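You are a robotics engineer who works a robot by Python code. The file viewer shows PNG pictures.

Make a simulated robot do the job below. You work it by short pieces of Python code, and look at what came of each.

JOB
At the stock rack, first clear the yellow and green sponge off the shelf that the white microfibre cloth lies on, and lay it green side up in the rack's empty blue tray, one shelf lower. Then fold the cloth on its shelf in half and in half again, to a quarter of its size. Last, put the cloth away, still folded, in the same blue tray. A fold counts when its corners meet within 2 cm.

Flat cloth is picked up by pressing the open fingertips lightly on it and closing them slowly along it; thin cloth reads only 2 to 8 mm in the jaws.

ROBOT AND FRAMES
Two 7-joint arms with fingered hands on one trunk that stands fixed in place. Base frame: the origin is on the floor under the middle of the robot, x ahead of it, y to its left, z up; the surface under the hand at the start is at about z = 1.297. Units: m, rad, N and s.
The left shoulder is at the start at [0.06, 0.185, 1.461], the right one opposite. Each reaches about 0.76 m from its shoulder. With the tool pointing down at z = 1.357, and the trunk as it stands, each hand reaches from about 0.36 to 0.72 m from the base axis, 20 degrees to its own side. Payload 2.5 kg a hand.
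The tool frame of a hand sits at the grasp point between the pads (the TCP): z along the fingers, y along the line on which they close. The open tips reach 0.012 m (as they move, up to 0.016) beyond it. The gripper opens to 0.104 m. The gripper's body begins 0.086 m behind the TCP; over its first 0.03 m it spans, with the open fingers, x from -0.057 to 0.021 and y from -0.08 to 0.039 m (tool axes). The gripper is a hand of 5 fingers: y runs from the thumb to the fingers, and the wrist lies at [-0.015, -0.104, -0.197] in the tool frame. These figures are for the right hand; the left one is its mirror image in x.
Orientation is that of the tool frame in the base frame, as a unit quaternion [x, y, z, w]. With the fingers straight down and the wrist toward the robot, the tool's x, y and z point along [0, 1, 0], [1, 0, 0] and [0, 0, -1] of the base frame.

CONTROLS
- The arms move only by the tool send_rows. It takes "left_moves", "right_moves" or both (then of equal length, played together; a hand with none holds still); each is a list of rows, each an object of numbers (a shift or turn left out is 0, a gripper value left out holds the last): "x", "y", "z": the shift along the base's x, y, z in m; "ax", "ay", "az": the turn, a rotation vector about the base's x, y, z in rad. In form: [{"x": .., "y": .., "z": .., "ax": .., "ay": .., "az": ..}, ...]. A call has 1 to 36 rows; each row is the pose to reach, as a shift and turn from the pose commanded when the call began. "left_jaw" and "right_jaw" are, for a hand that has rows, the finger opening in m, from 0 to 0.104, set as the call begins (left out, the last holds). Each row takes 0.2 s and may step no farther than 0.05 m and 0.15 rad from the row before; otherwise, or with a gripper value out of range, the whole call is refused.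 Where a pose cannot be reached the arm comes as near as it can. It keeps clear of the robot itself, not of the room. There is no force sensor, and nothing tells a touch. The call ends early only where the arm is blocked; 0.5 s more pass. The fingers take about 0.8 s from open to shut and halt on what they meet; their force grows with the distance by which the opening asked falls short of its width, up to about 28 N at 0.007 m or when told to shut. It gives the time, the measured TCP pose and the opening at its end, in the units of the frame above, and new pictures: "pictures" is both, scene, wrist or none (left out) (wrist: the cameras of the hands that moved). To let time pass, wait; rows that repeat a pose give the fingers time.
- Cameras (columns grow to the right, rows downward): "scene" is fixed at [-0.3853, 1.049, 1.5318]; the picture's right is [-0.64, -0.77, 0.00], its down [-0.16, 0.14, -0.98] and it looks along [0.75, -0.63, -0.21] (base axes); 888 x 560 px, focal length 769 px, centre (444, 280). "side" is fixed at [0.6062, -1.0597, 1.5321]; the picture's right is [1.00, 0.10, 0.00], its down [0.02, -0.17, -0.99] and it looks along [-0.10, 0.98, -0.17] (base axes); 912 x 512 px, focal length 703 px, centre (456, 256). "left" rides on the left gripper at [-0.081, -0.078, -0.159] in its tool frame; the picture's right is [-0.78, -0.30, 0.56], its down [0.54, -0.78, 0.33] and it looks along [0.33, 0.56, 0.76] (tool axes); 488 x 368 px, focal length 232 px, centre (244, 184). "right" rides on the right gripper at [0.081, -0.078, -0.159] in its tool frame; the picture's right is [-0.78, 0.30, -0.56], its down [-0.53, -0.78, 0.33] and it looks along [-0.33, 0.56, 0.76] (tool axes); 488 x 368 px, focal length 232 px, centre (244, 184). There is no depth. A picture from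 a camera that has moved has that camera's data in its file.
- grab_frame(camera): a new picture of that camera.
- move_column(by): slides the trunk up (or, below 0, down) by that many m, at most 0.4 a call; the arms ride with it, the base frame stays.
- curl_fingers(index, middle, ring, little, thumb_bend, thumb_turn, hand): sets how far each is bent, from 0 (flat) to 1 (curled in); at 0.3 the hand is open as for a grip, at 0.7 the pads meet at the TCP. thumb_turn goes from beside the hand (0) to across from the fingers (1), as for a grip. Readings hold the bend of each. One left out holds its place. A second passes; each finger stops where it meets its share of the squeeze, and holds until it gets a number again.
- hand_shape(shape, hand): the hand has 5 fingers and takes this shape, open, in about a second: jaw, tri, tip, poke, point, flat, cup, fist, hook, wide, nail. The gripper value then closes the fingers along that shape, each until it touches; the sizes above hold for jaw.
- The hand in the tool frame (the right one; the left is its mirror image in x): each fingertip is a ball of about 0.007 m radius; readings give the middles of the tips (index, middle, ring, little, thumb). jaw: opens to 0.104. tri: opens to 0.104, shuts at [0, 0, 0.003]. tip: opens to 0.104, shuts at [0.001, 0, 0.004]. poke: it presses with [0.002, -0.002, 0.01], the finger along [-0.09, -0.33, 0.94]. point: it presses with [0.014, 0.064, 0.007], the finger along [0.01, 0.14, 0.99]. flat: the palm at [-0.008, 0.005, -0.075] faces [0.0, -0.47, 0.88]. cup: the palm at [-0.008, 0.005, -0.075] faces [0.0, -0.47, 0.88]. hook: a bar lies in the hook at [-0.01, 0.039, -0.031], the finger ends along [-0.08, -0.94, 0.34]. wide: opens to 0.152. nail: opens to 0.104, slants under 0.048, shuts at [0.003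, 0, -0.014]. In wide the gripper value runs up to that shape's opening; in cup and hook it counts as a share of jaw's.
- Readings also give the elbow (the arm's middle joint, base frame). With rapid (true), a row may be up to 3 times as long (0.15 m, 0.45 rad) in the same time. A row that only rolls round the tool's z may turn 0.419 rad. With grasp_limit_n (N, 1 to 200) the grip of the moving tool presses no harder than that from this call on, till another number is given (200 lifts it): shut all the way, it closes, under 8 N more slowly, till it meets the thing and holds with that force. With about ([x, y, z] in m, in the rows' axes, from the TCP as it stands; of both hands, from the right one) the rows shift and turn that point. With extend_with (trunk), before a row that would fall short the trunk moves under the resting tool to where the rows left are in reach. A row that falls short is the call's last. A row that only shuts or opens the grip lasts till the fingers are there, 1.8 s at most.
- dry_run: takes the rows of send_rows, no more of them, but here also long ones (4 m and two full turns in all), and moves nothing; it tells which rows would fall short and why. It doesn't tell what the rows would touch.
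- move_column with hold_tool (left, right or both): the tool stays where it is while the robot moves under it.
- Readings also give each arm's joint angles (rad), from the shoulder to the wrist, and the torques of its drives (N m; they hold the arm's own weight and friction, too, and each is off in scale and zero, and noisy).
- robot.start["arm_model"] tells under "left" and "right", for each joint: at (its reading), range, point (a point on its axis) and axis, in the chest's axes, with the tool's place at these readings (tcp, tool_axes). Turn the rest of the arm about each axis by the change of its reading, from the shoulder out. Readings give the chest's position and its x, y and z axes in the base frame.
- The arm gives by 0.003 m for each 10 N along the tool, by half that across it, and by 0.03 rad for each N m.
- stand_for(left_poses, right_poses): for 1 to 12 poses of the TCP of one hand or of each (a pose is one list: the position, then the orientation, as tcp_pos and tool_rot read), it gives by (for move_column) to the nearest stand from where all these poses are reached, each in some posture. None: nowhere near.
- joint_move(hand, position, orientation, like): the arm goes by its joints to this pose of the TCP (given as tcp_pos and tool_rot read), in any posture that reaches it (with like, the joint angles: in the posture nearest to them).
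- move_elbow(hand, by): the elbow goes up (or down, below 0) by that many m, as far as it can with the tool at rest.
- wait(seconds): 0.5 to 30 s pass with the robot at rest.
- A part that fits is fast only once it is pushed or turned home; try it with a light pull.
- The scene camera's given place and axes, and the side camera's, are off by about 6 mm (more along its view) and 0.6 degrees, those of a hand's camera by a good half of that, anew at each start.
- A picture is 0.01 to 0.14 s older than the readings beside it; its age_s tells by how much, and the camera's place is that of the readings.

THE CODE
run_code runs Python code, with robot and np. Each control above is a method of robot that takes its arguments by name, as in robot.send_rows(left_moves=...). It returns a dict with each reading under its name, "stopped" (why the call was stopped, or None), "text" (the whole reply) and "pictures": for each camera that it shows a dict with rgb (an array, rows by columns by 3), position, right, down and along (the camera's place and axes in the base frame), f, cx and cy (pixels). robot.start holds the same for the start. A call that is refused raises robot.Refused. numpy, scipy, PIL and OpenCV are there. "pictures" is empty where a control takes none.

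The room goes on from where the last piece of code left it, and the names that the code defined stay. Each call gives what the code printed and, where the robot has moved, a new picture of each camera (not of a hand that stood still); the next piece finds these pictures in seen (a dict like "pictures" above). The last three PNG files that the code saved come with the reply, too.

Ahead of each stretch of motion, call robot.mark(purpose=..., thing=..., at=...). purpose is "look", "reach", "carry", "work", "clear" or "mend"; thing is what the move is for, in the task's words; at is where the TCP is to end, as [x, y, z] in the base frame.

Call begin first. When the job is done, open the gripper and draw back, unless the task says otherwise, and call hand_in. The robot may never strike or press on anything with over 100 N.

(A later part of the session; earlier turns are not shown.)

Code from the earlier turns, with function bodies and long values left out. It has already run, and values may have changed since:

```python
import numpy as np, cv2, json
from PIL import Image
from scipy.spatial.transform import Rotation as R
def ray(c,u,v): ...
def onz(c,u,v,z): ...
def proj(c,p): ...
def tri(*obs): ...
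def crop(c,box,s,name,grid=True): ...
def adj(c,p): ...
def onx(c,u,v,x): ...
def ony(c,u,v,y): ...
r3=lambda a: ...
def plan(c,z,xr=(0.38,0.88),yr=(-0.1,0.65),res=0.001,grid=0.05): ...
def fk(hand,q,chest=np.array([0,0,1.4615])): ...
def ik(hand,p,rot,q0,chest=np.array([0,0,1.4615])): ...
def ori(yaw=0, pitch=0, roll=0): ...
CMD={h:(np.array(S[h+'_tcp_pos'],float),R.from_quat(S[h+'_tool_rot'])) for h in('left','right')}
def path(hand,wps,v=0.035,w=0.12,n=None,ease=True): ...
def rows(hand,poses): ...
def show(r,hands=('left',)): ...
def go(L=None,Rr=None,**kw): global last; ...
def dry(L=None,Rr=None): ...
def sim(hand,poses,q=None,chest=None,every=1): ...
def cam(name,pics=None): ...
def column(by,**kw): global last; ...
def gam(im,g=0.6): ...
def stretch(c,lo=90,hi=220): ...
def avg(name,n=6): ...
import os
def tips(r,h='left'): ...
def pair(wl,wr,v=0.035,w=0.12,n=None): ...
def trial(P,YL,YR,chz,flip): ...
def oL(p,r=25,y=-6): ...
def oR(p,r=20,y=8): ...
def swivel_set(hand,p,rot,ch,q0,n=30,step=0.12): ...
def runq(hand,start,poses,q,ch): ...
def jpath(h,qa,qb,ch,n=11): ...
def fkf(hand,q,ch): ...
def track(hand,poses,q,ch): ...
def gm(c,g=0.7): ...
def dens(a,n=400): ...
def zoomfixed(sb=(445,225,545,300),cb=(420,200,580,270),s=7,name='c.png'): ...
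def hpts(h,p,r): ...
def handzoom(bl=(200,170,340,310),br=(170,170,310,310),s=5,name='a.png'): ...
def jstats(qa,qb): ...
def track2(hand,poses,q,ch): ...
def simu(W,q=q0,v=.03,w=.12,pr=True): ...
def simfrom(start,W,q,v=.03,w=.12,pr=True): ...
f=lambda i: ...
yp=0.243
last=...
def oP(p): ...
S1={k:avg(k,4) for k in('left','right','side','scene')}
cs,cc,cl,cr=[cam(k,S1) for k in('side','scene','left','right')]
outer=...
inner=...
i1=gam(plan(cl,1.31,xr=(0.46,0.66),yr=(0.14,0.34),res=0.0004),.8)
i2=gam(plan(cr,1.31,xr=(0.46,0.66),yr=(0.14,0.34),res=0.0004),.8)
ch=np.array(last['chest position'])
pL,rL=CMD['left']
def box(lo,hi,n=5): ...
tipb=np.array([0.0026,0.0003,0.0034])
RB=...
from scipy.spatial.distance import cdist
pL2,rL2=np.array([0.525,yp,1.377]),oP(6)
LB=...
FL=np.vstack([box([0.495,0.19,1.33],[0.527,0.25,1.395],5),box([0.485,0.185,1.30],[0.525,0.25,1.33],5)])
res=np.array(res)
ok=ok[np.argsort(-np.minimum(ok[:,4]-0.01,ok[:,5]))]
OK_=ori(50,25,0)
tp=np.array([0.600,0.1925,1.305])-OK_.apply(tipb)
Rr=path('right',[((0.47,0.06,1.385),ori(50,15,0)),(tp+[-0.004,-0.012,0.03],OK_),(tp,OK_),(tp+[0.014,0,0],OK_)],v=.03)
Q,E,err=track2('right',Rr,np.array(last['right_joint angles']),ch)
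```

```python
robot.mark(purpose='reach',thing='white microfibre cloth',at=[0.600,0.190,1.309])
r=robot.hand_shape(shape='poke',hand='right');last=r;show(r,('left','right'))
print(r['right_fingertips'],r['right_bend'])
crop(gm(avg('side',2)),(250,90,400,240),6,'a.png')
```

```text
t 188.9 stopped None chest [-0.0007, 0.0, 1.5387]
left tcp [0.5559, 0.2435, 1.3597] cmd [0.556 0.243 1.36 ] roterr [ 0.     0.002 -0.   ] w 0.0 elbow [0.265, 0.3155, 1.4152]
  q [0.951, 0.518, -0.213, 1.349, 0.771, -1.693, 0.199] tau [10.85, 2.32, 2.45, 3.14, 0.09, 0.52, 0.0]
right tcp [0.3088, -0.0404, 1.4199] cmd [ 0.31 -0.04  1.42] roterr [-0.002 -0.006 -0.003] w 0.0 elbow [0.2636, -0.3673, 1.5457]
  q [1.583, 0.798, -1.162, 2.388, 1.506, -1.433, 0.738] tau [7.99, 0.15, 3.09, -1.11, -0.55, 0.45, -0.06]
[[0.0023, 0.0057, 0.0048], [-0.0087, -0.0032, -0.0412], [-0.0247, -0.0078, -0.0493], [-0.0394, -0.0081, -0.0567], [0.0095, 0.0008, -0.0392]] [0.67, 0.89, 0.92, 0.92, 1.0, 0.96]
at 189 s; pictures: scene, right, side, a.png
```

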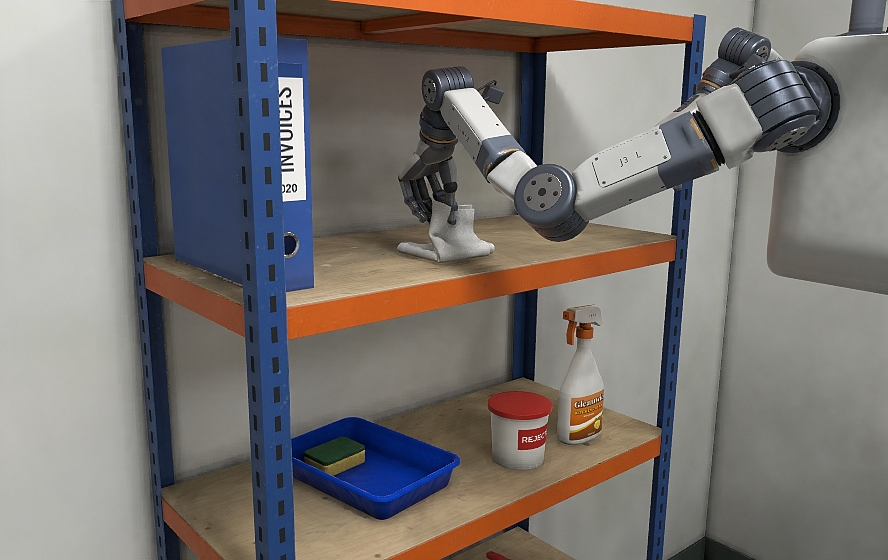

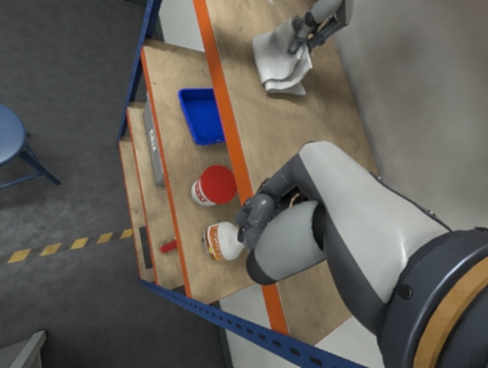

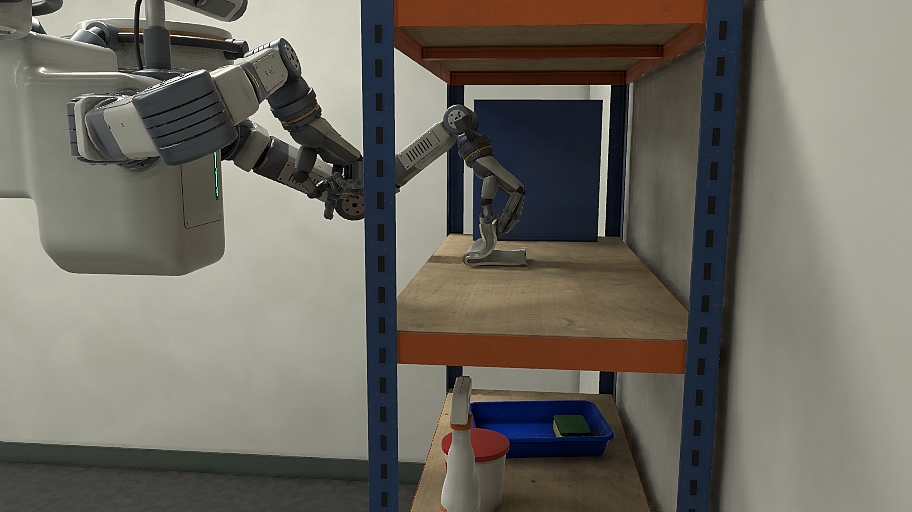

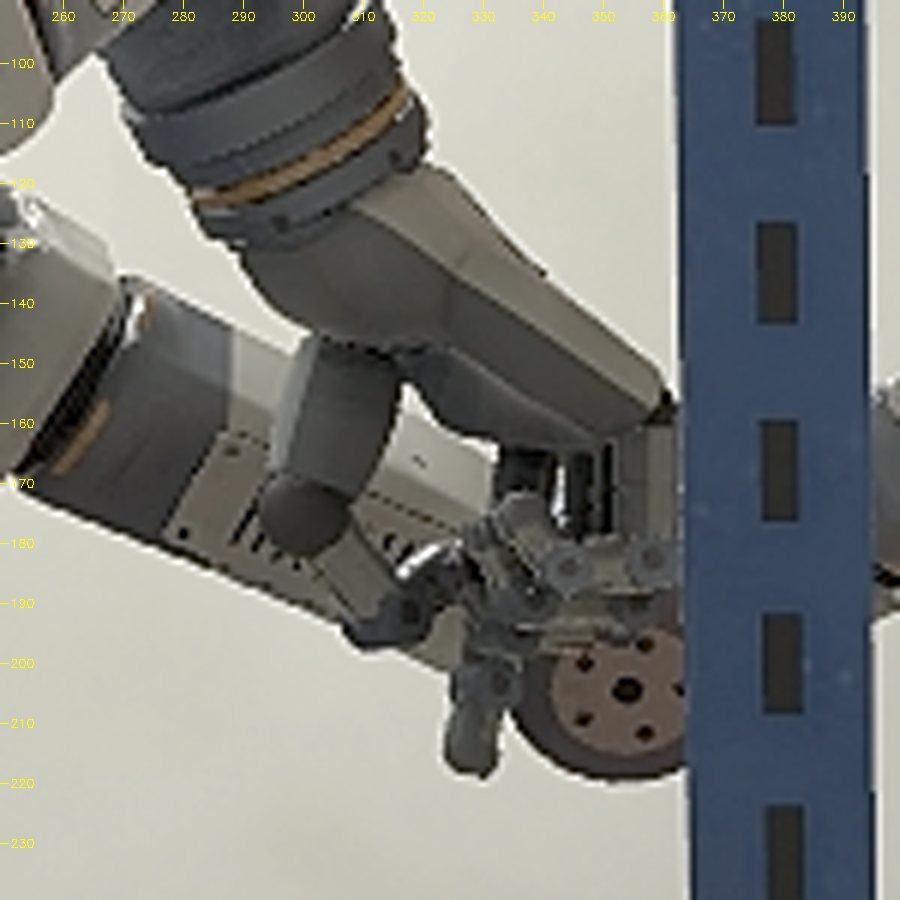

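```python
tipb=np.array(last['right_fingertips'][0])
OK_=ori(47,24,0)
def tcp_for(tip): return np.array(tip,float)-OK_.apply(tipb)
WR=[((0.47,0.06,1.385),ori(48,14,0)),(tcp_for((0.585,0.160,1.345)),OK_),(tcp_for((0.599,0.1905,1.322)),OK_)]
WL=[((0.542,yp,1.371),oP(-1)),((0.528,yp,1.376),oP(5))]
Rr=path('right',WR,v=.03);n=len(Rr)
Ll=path('left',WL,n=7);Ll=Ll+[Ll[-1]]*(n-7)
r=dry(Ll,Rr)
if 'would fall short' not in r['text']:
    r=go(Ll,Rr)
    print(tips(r,'right'))
    S2={k:avg(k,3) for k in('left','right','side','scene')}
    i1=gam(plan(cam('left',S2),1.305,xr=(0.46,0.66),yr=(0.12,0.32),res=0.0004),.8)
    i2=gam(plan(cam('right',S2),1.305,xr=(0.46,0.66),yr=(0.12,0.32),res=0.0004),.8)
    Image.fromarray(np.hstack([i1,i2])).save('a.png')
    crop(gm(S2['side']),(445,200,555,280),10,'b.png')
```

```text
every row is in reach
left fingertips at the last pose, as now bent (base frame): [[0.531, 0.235, 1.374], [0.53, 0.252, 1.37], [0.53, 0.269, 1.369], [0.532, 0.287, 1.378], [0.516, 0.243, 1.371]]
right fingertips at the last pose, as now bent (base frame): [[0.599, 0.191, 1.322], [0.589, 0.163, 1.36], [0.596, 0.147, 1.368], [0.603, 0.134, 1.372], [0.578, 0.179, 1.36]]
t 192.4 stopped None chest [-0.0005, 0.0001, 1.5382]
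left tcp [0.5271, 0.2439, 1.3764] cmd [0.528 0.243 1.376] roterr [-0.002  0.004  0.003] w 0.0 elbow [0.2236, 0.3351, 1.3792]
  q [0.703, 0.595, -0.066, 1.745, 0.798, -1.611, 0.269] tau [9.02, 3.75, 2.8, 2.6, 0.01, 0.78, -0.01]
right tcp [0.5939, 0.1854, 1.3251] cmd [0.596 0.184 1.324] roterr [0.    0.004 0.002] w 0.0 elbow [0.3199, -0.1555, 1.4722]
  q [1.306, -0.037, -1.391, 0.935, 1.025, -0.513, 0.258] tau [13.39, -1.97, 3.28, 1.02, -0.2, 1.1, 0.03]
[[0.593 0.188 1.322]
 [0.585 0.163 1.367]
 [0.593 0.148 1.372]
 [0.599 0.135 1.379]
 [0.576 0.175 1.362]]
at 192 s; pictures: scene, right, left, side, a.png, b.png
```

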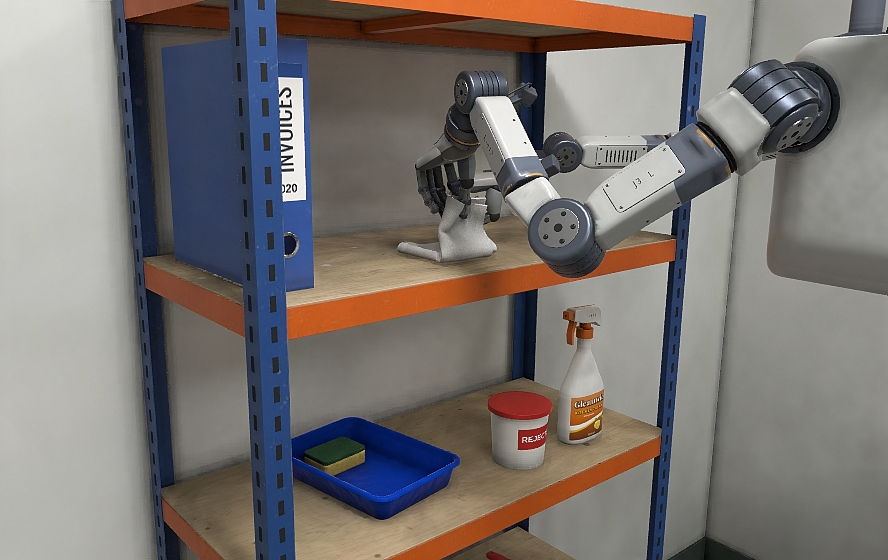

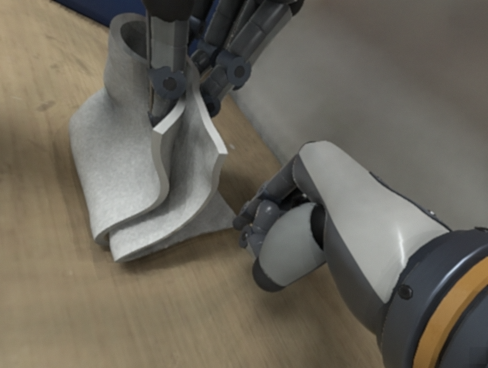

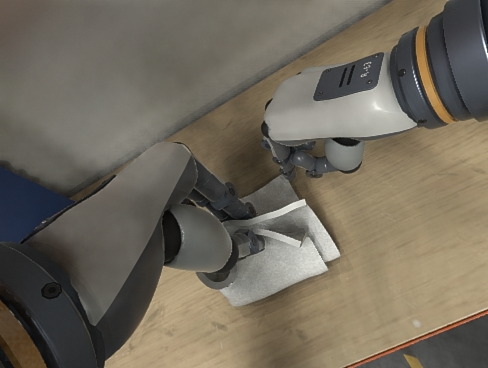

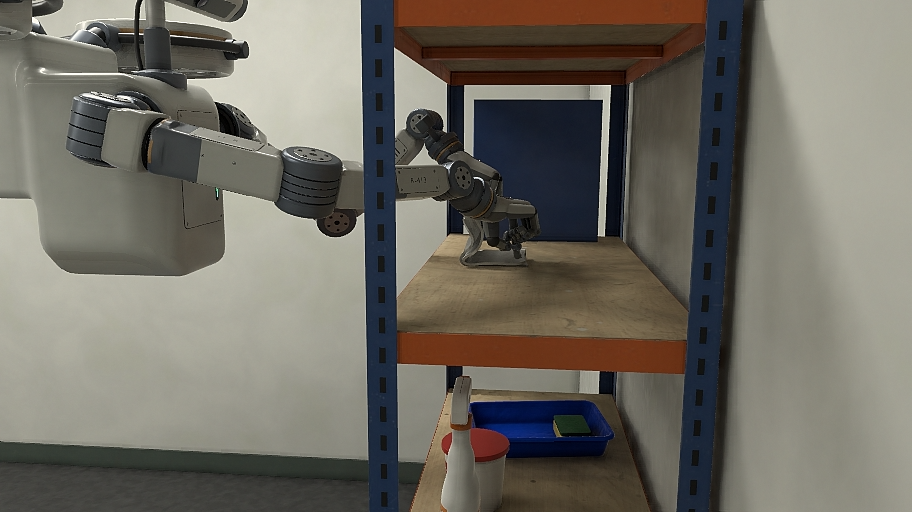

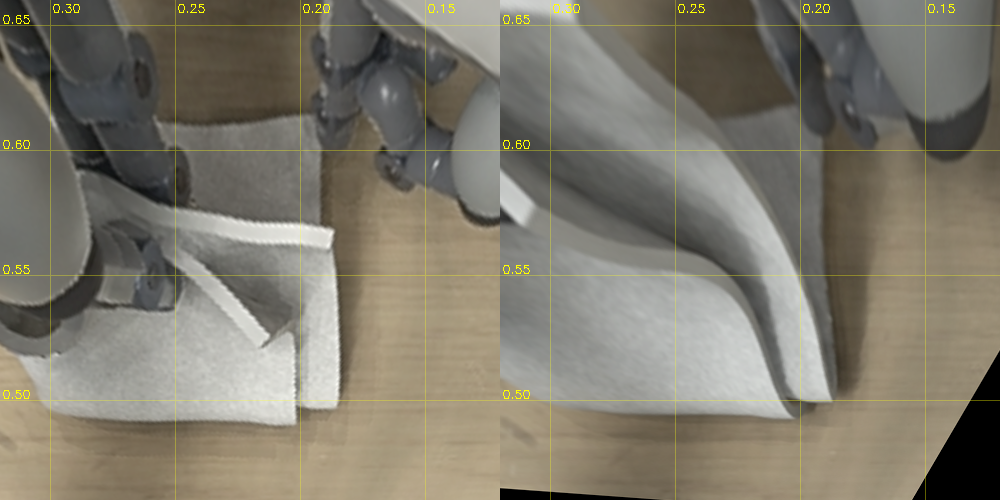

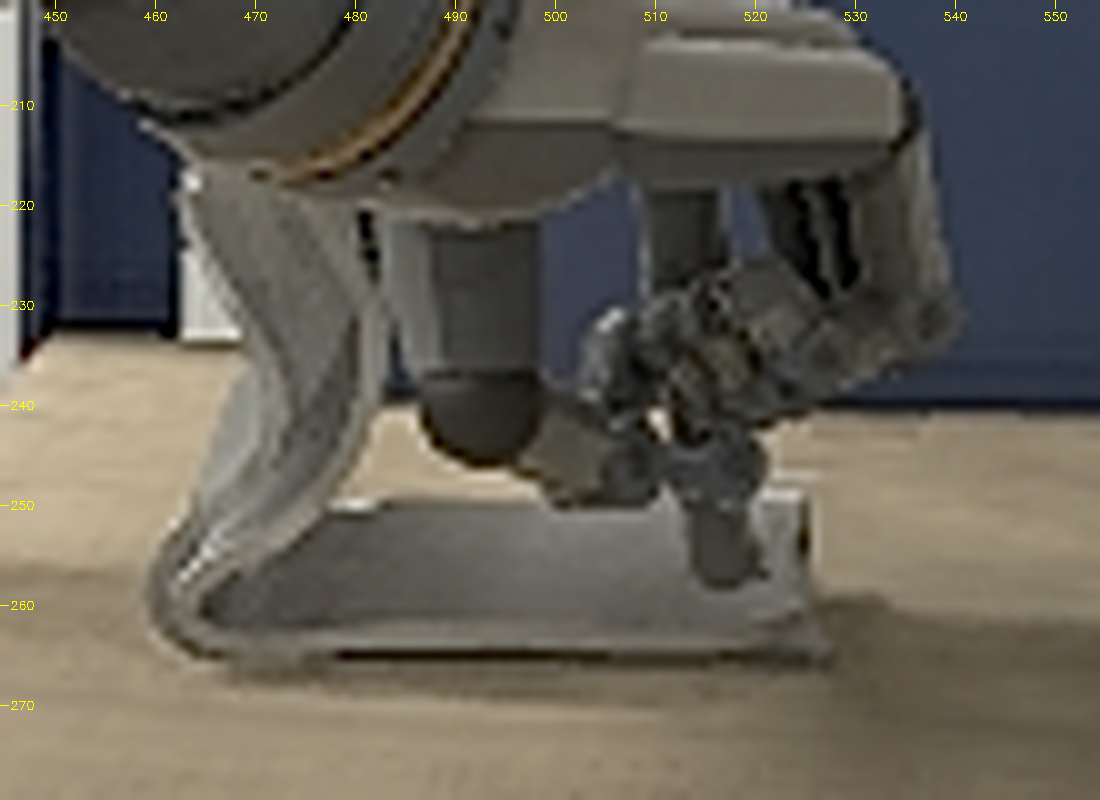

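```python
cs,cc,cl,cr=[cam(k,S2) for k in('side','scene','left','right')]
tp=tips(last,'right')[0];print(tp,last['right_fingertips'][0])
for c in(cs,cl,cr): print(proj(c,tp),[proj(c,(x,0.191,1.305)) for x in(0.57,0.612)])
crop(gm(S2['left']),(250,145,330,225),10,'t1.png');crop(gm(S2['right']),(190,180,270,260),10,'t2.png')
i1=np.array(Image.open('t1.png'));i2=np.array(Image.open('t2.png'));os.remove('t1.png');os.remove('t2.png')
Image.fromarray(np.hstack([i1,i2])).save('a.png')
crop(gm(S2['right']),(60,100,260,280),6,'b.png')
```

```text
[0.593 0.188 1.322] [0.0024, 0.0, 0.0031]
[514.282 253.783] [array([501.311, 262.634]), array([524.687, 263.227])]
[290.081 175.541] [array([299.877, 198.978]), array([284.776, 173.549])]
[237.727 221.042] [array([204.872, 233.235]), array([237.499, 225.655])]
at 192 s; pictures: a.png, b.png
```

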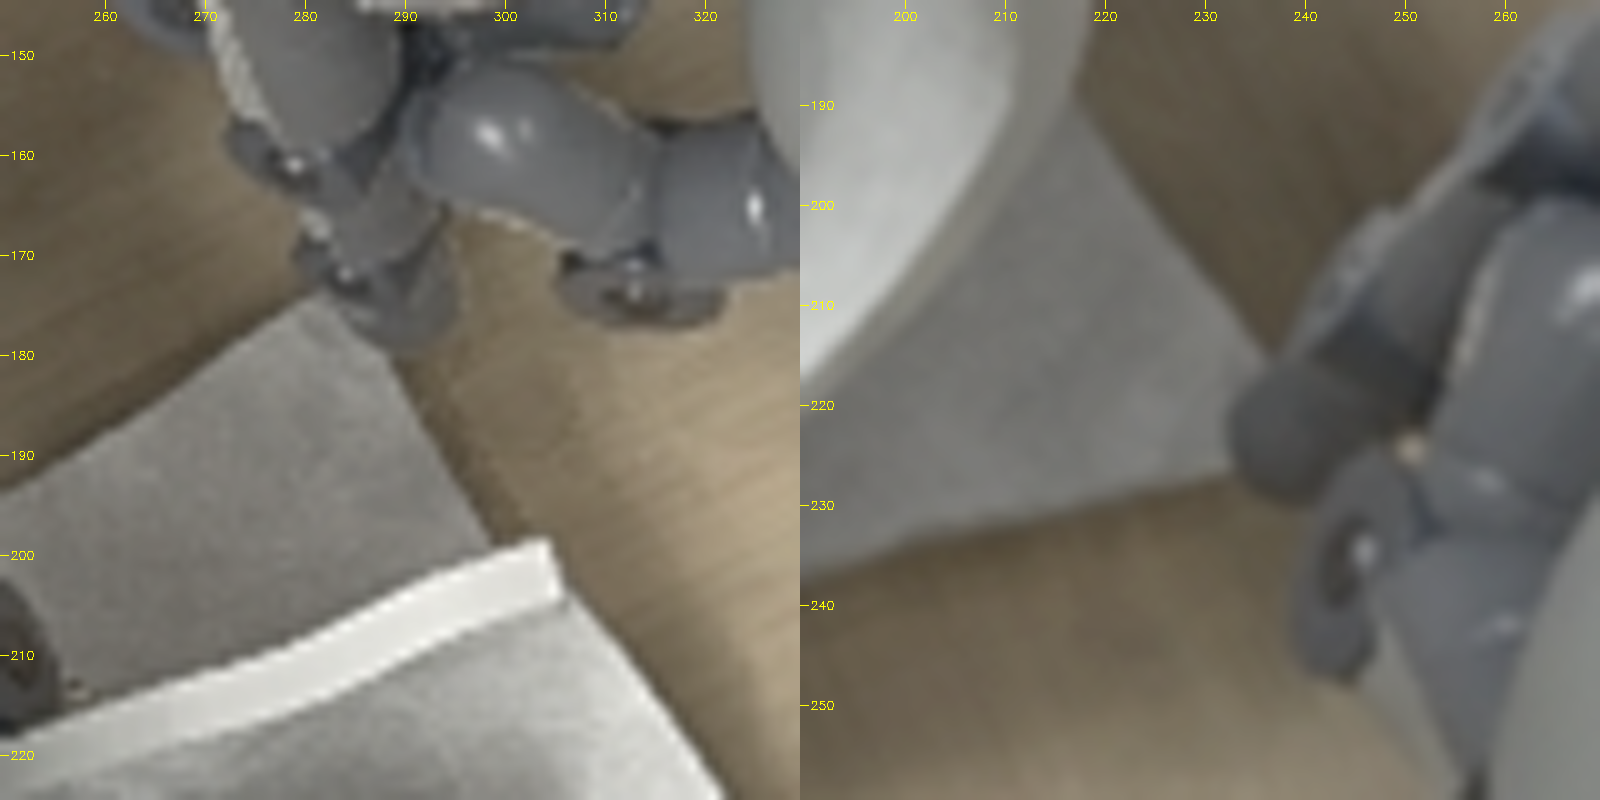

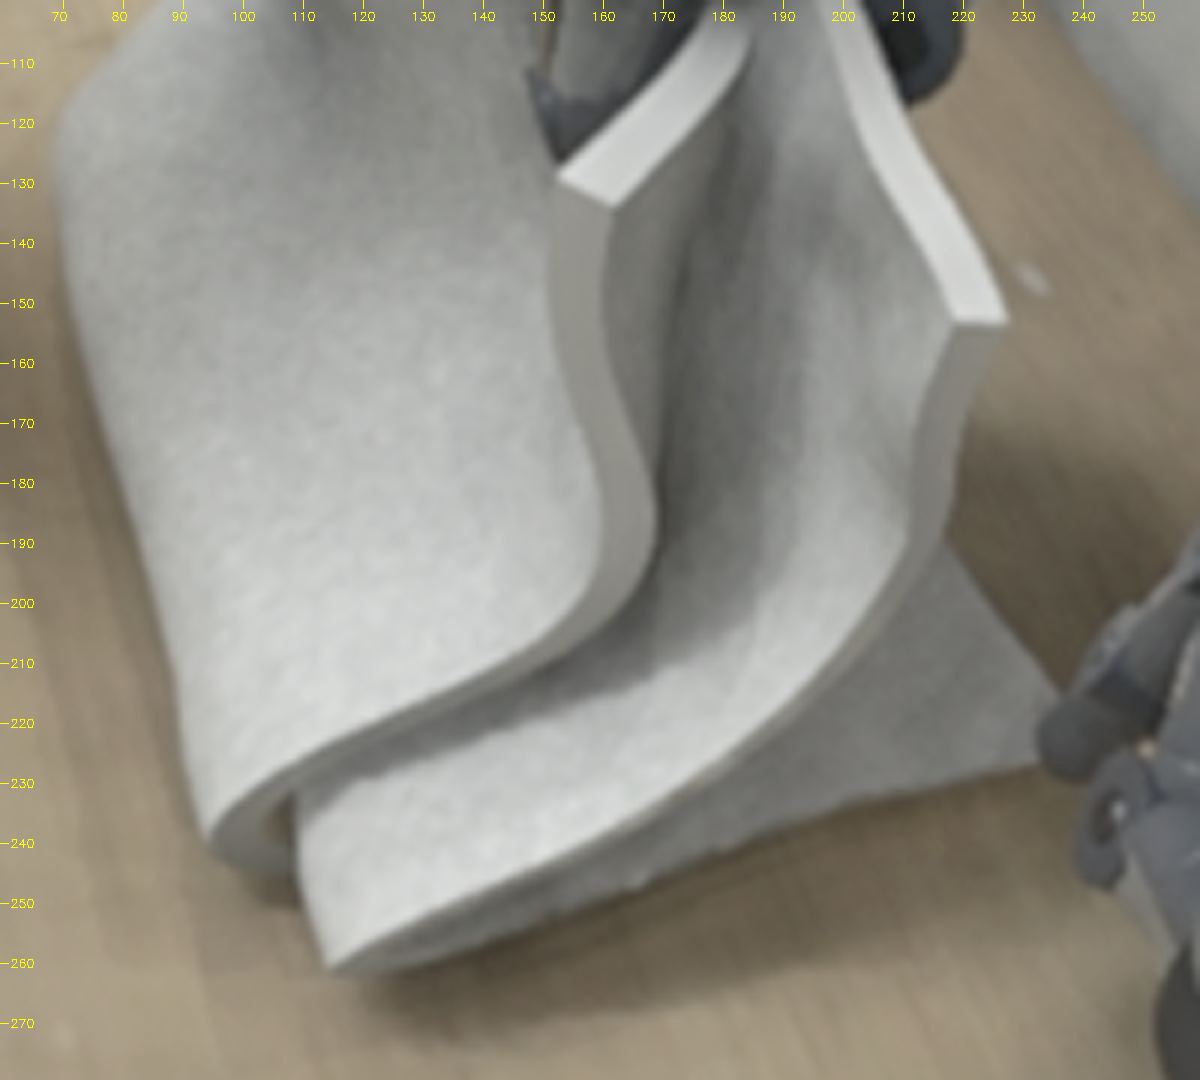

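```python
robot.mark(purpose='work',thing='white microfibre cloth',at=[0.612,0.192,1.308])
p0=CMD['right'][0]
Rr=[(p0+[0.004,0.006,-0.005],OK_),(p0+[0.005,0.0072,-0.012],OK_),(p0+[0.005,0.0072,-0.017],OK_)]
r=go(None,Rr);print(tips(r,'right')[0],r['right_fingertips'][0])
def look3():
    global S2
    S2={k:avg(k,3) for k in('left','right','side','scene')}
    crop(gm(S2['left']),(250,145,350,245),8,'t1.png');crop(gm(S2['right']),(170,160,270,260),8,'t2.png')
    i1=np.array(Image.open('t1.png'));i2=np.array(Image.open('t2.png'));os.remove('t1.png');os.remove('t2.png')
    Image.fromarray(np.hstack([i1,i2])).save('a.png')
    crop(gm(S2['side']),(450,235,550,275),14,'b.png')
look3()
```

```text
t 193.3 stopped None chest [-0.0007, 0.001, 1.5375]
right tcp [0.6007, 0.1908, 1.3081] cmd [0.601 0.191 1.307] roterr [0.004 0.001 0.002] w 0.0 elbow [0.319, -0.1416, 1.4729]
  q [1.318, -0.089, -1.473, 0.824, 1.121, -0.429, 0.213] tau [11.18, -1.39, 2.5, 0.29, -0.11, 0.67, -0.06]
[0.6   0.193 1.305] [0.0024, 0.0, 0.0031]
at 193 s; pictures: scene, right, side, a.png, b.png
```

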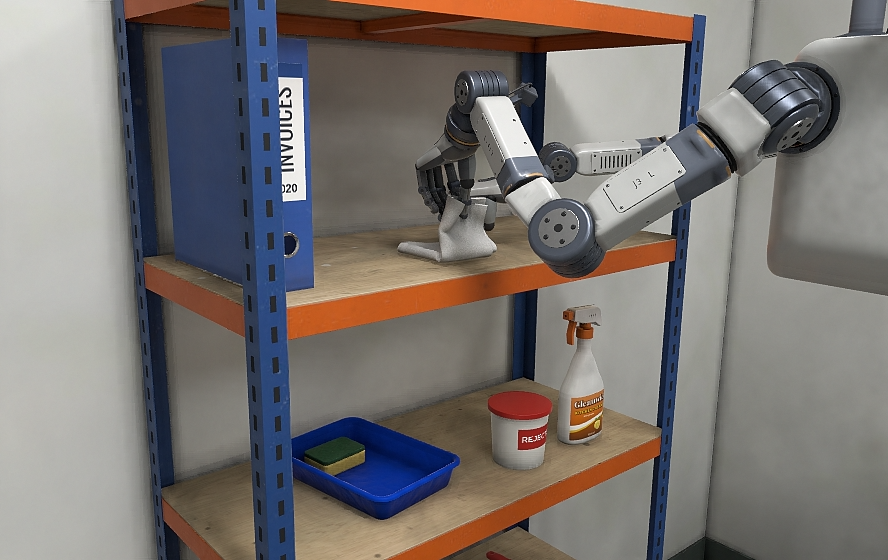

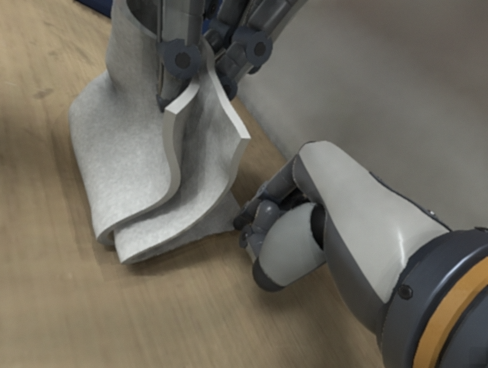

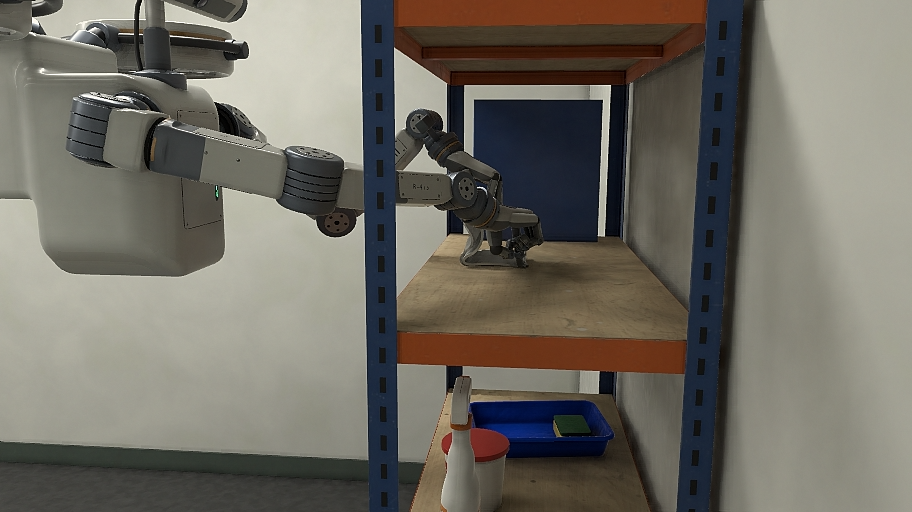

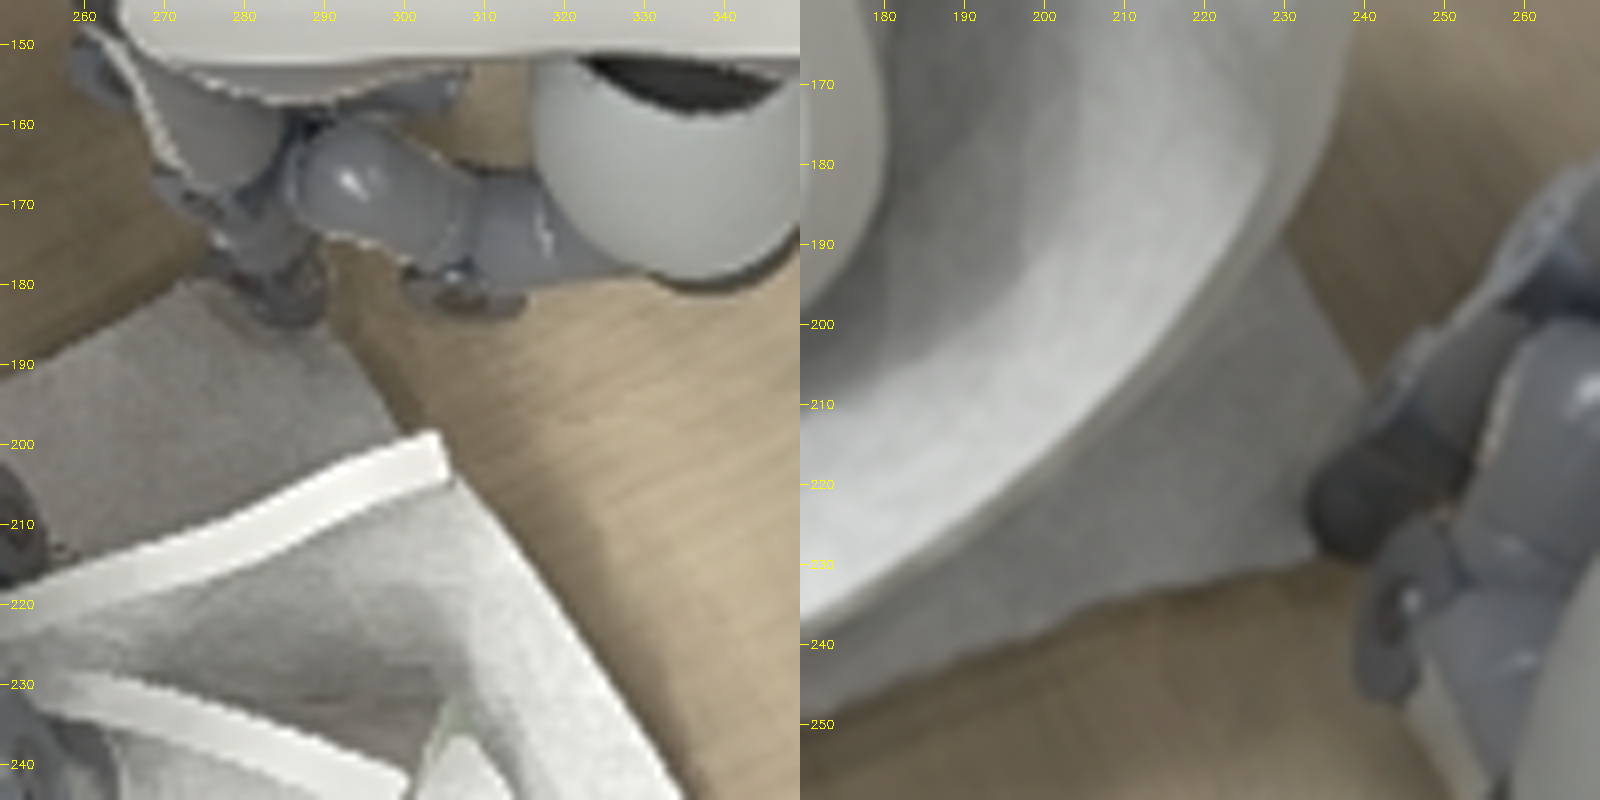

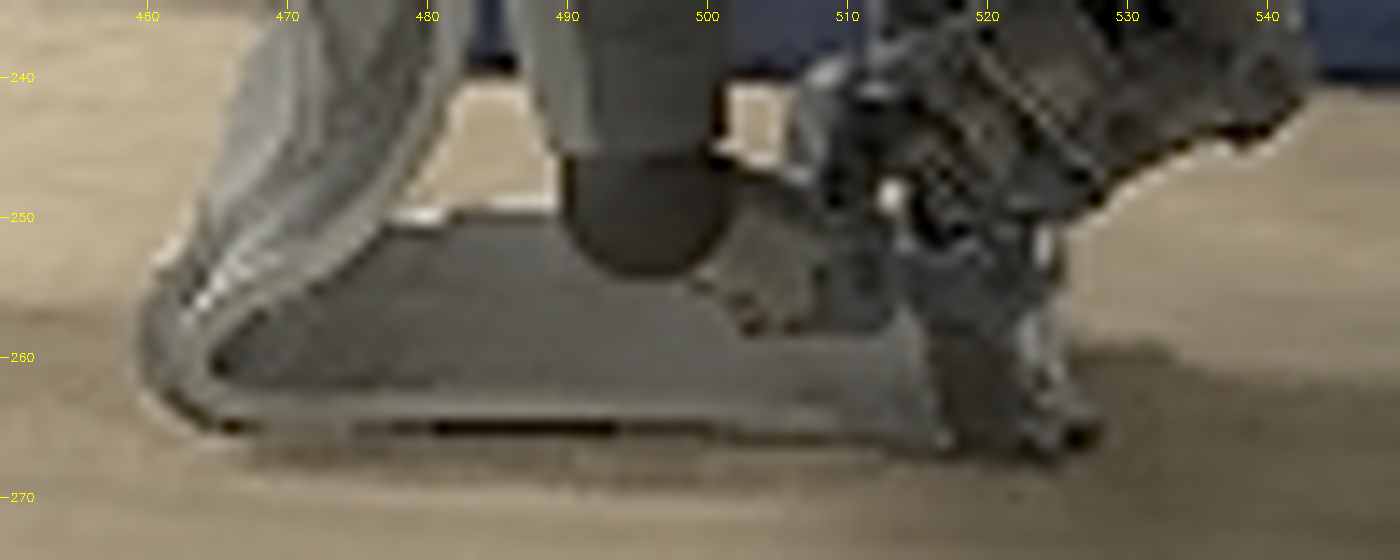

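```python
p0=CMD['right'][0]
Rr=[(p0+[d,0.0005*min(1,d/0.006),-0.0003],OK_) for d in(0.002,0.0055,0.009,0.012)]
r=dry(None,Rr)
if 'would fall short' not in r['text']:
    r=go(None,Rr);print(tips(r,'right')[0],r['right_fingertips'][0])
    look3()
    i1=gam(plan(cam('left',S2),1.305,xr=(0.46,0.66),yr=(0.12,0.32),res=0.0004),.8)
    i2=gam(plan(cam('right',S2),1.305,xr=(0.46,0.66),yr=(0.12,0.32),res=0.0004),.8)
    Image.fromarray(np.hstack([i1,i2])).save('c.png')
```

```text
every row is in reach
right fingertips at the last pose, as now bent (base frame): [[0.612, 0.194, 1.304], [0.604, 0.169, 1.348], [0.611, 0.153, 1.354], [0.618, 0.141, 1.36], [0.595, 0.181, 1.343]]
t 194.5 stopped None chest [-0.0009, 0.001, 1.5375]
right tcp [0.6118, 0.1911, 1.3073] cmd [0.613 0.191 1.307] roterr [0.002 0.003 0.004] w 0.0 elbow [0.3196, -0.1278, 1.4752]
  q [1.318, -0.145, -1.44, 0.695, 1.26, -0.419, 0.031] tau [11.34, -1.48, 2.03, 0.35, -0.19, 0.63, -0.06]
[0.609 0.192 1.305] [0.0027, -0.0023, 0.0017]
at 194 s; pictures: scene, right, side, a.png, b.png, c.png
```

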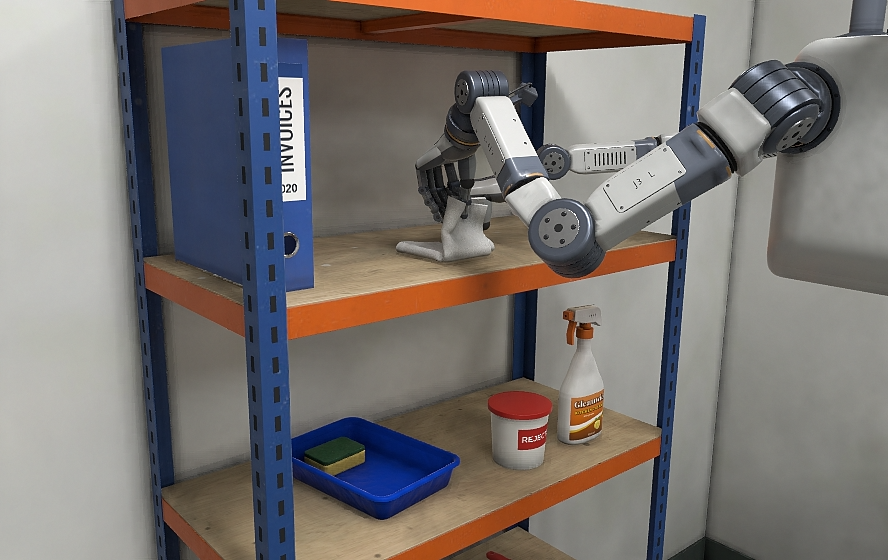

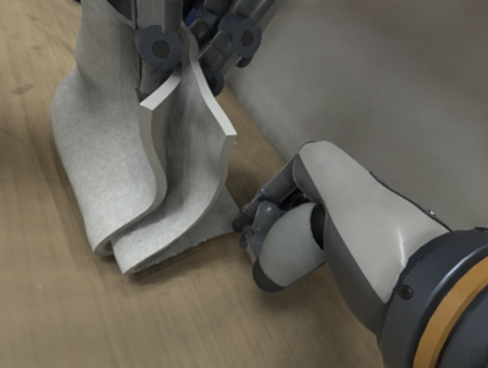

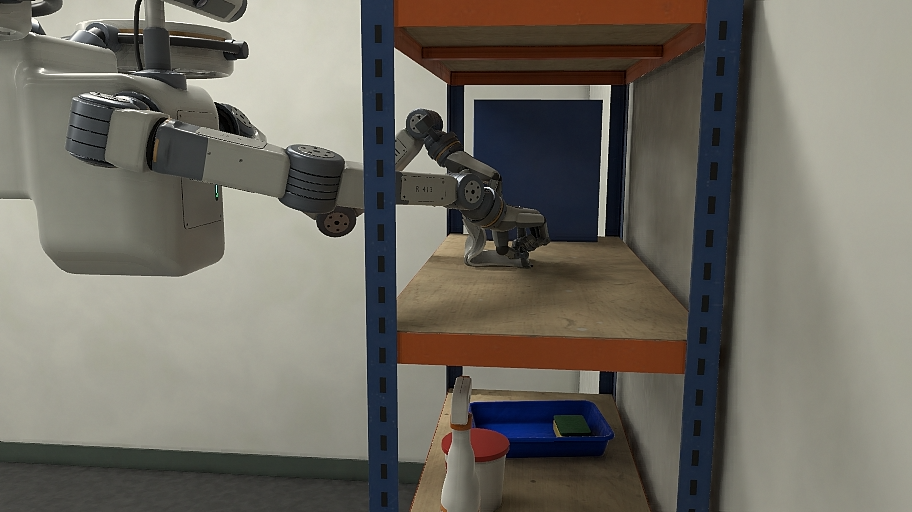

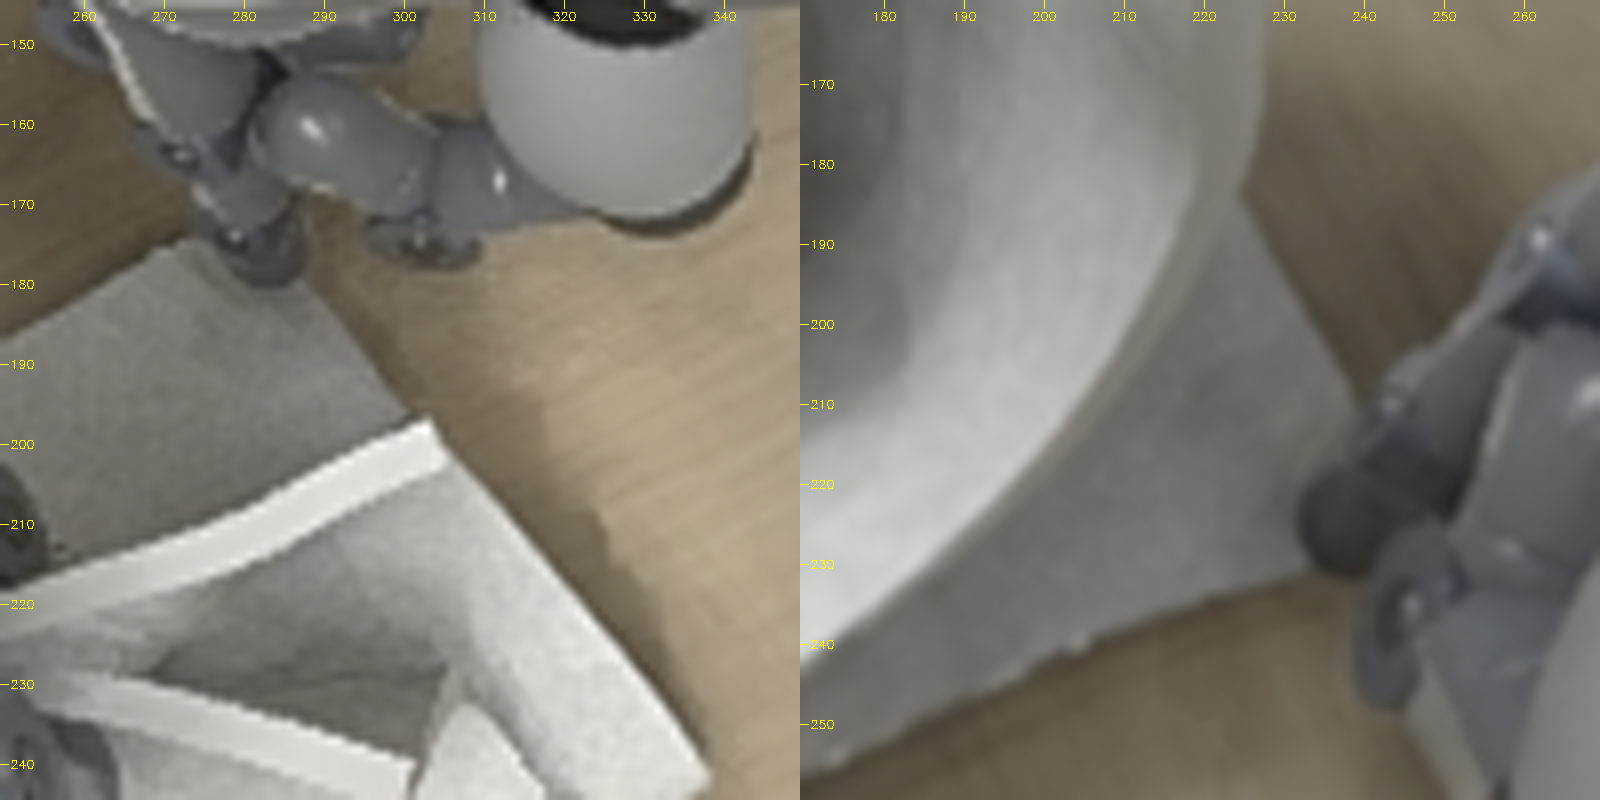

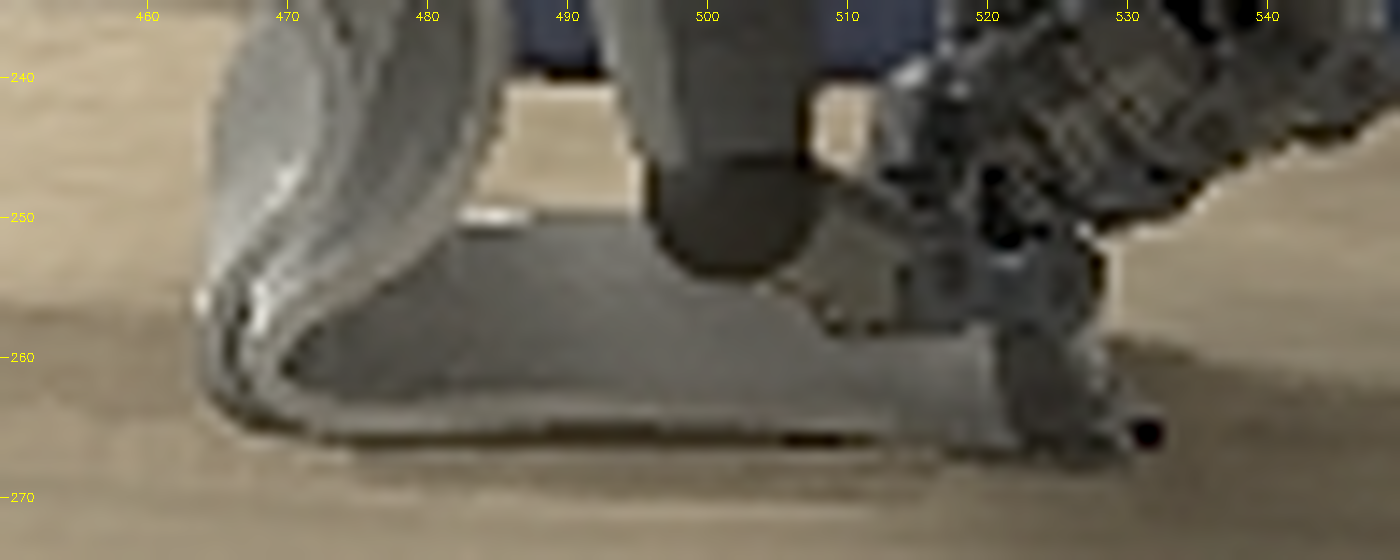

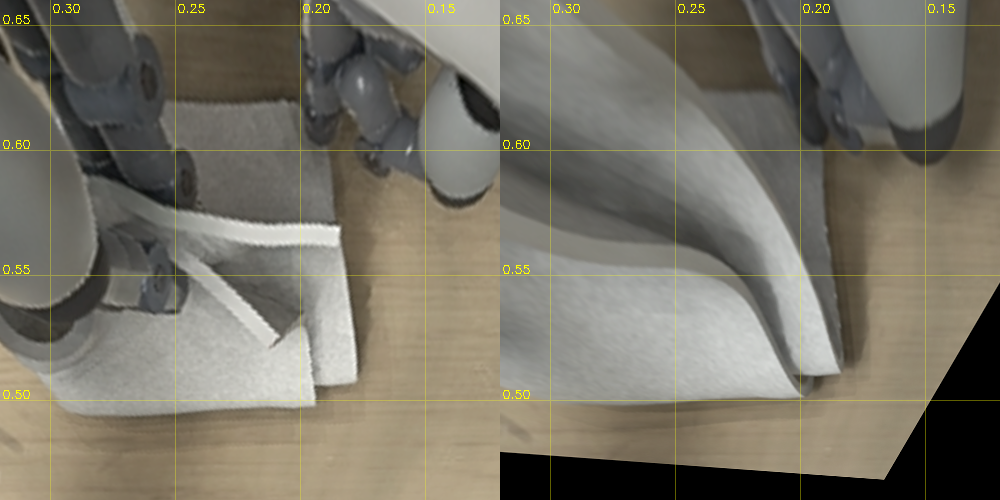

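```python
def oQ(p,dy=3): return R.from_euler('z',dy,degrees=True)*oP(p)
p0=CMD['right'][0]
WR=[(p0+[-0.001,-0.002,0.014],OK_),(p0+[-0.02,-0.04,0.04],OK_),(p0+[-0.045,-0.085,0.05],ori(47,18,0))]
WL=[((0.530,yp,1.376),oP(4.5)),((0.546,yp-0.001,1.371),oQ(-1,1.5)),((0.564,yp-0.002,1.358),oQ(-9,3))]
Rr=path('right',WR,v=.02);Ll=path('left',WL,n=len(Rr)-2);Ll=[CMD['left']]*2+Ll
r=dry(Ll,Rr)
if 'would fall short' not in r['text']:
    robot.mark(purpose='work',thing='white microfibre cloth',at=[0.585,yp,1.33])
    r=go(Ll,Rr)
    S3={k:avg(k,3) for k in('left','right','side','scene')}
    i1=gam(plan(cam('left',S3),1.305,xr=(0.46,0.66),yr=(0.12,0.32),res=0.0004),.8)
    i2=gam(plan(cam('right',S3),1.305,xr=(0.46,0.66),yr=(0.12,0.32),res=0.0004),.8)
    Image.fromarray(np.hstack([i1,i2])).save('a.png')
    crop(gm(S3['side']),(455,208,545,275),13,'b.png')
```

```text
every row is in reach
left fingertips at the last pose, as now bent (base frame): [[0.567, 0.233, 1.355], [0.564, 0.25, 1.351], [0.563, 0.267, 1.351], [0.566, 0.286, 1.359], [0.553, 0.24, 1.356]]
right fingertips at the last pose, as now bent (base frame): [[0.565, 0.108, 1.354], [0.562, 0.087, 1.4], [0.57, 0.072, 1.407], [0.577, 0.06, 1.413], [0.552, 0.098, 1.395]]
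t 196.6 stopped None chest [0.0007, -0.001, 1.5396]
left tcp [0.5645, 0.2407, 1.3583] cmd [0.564 0.241 1.358] roterr [-0.002 -0.002 -0.007] w 0.0 elbow [0.2668, 0.3098, 1.4196]
  q [0.976, 0.497, -0.232, 1.306, 0.738, -1.679, 0.239] tau [10.55, 2.69, 2.52, 3.38, 0.03, 0.56, 0.05]
right tcp [0.569, 0.1056, 1.3582] cmd [0.568 0.106 1.357] roterr [-0.001 -0.004  0.001] w 0.0 elbow [0.3226, -0.2387, 1.5057]
  q [1.435, 0.269, -1.459, 1.335, 1.117, -0.688, 0.377] tau [12.05, -0.1, 3.89, 0.73, -0.28, 0.94, 0.03]
at 197 s; pictures: scene, right, left, side, a.png, b.png
```

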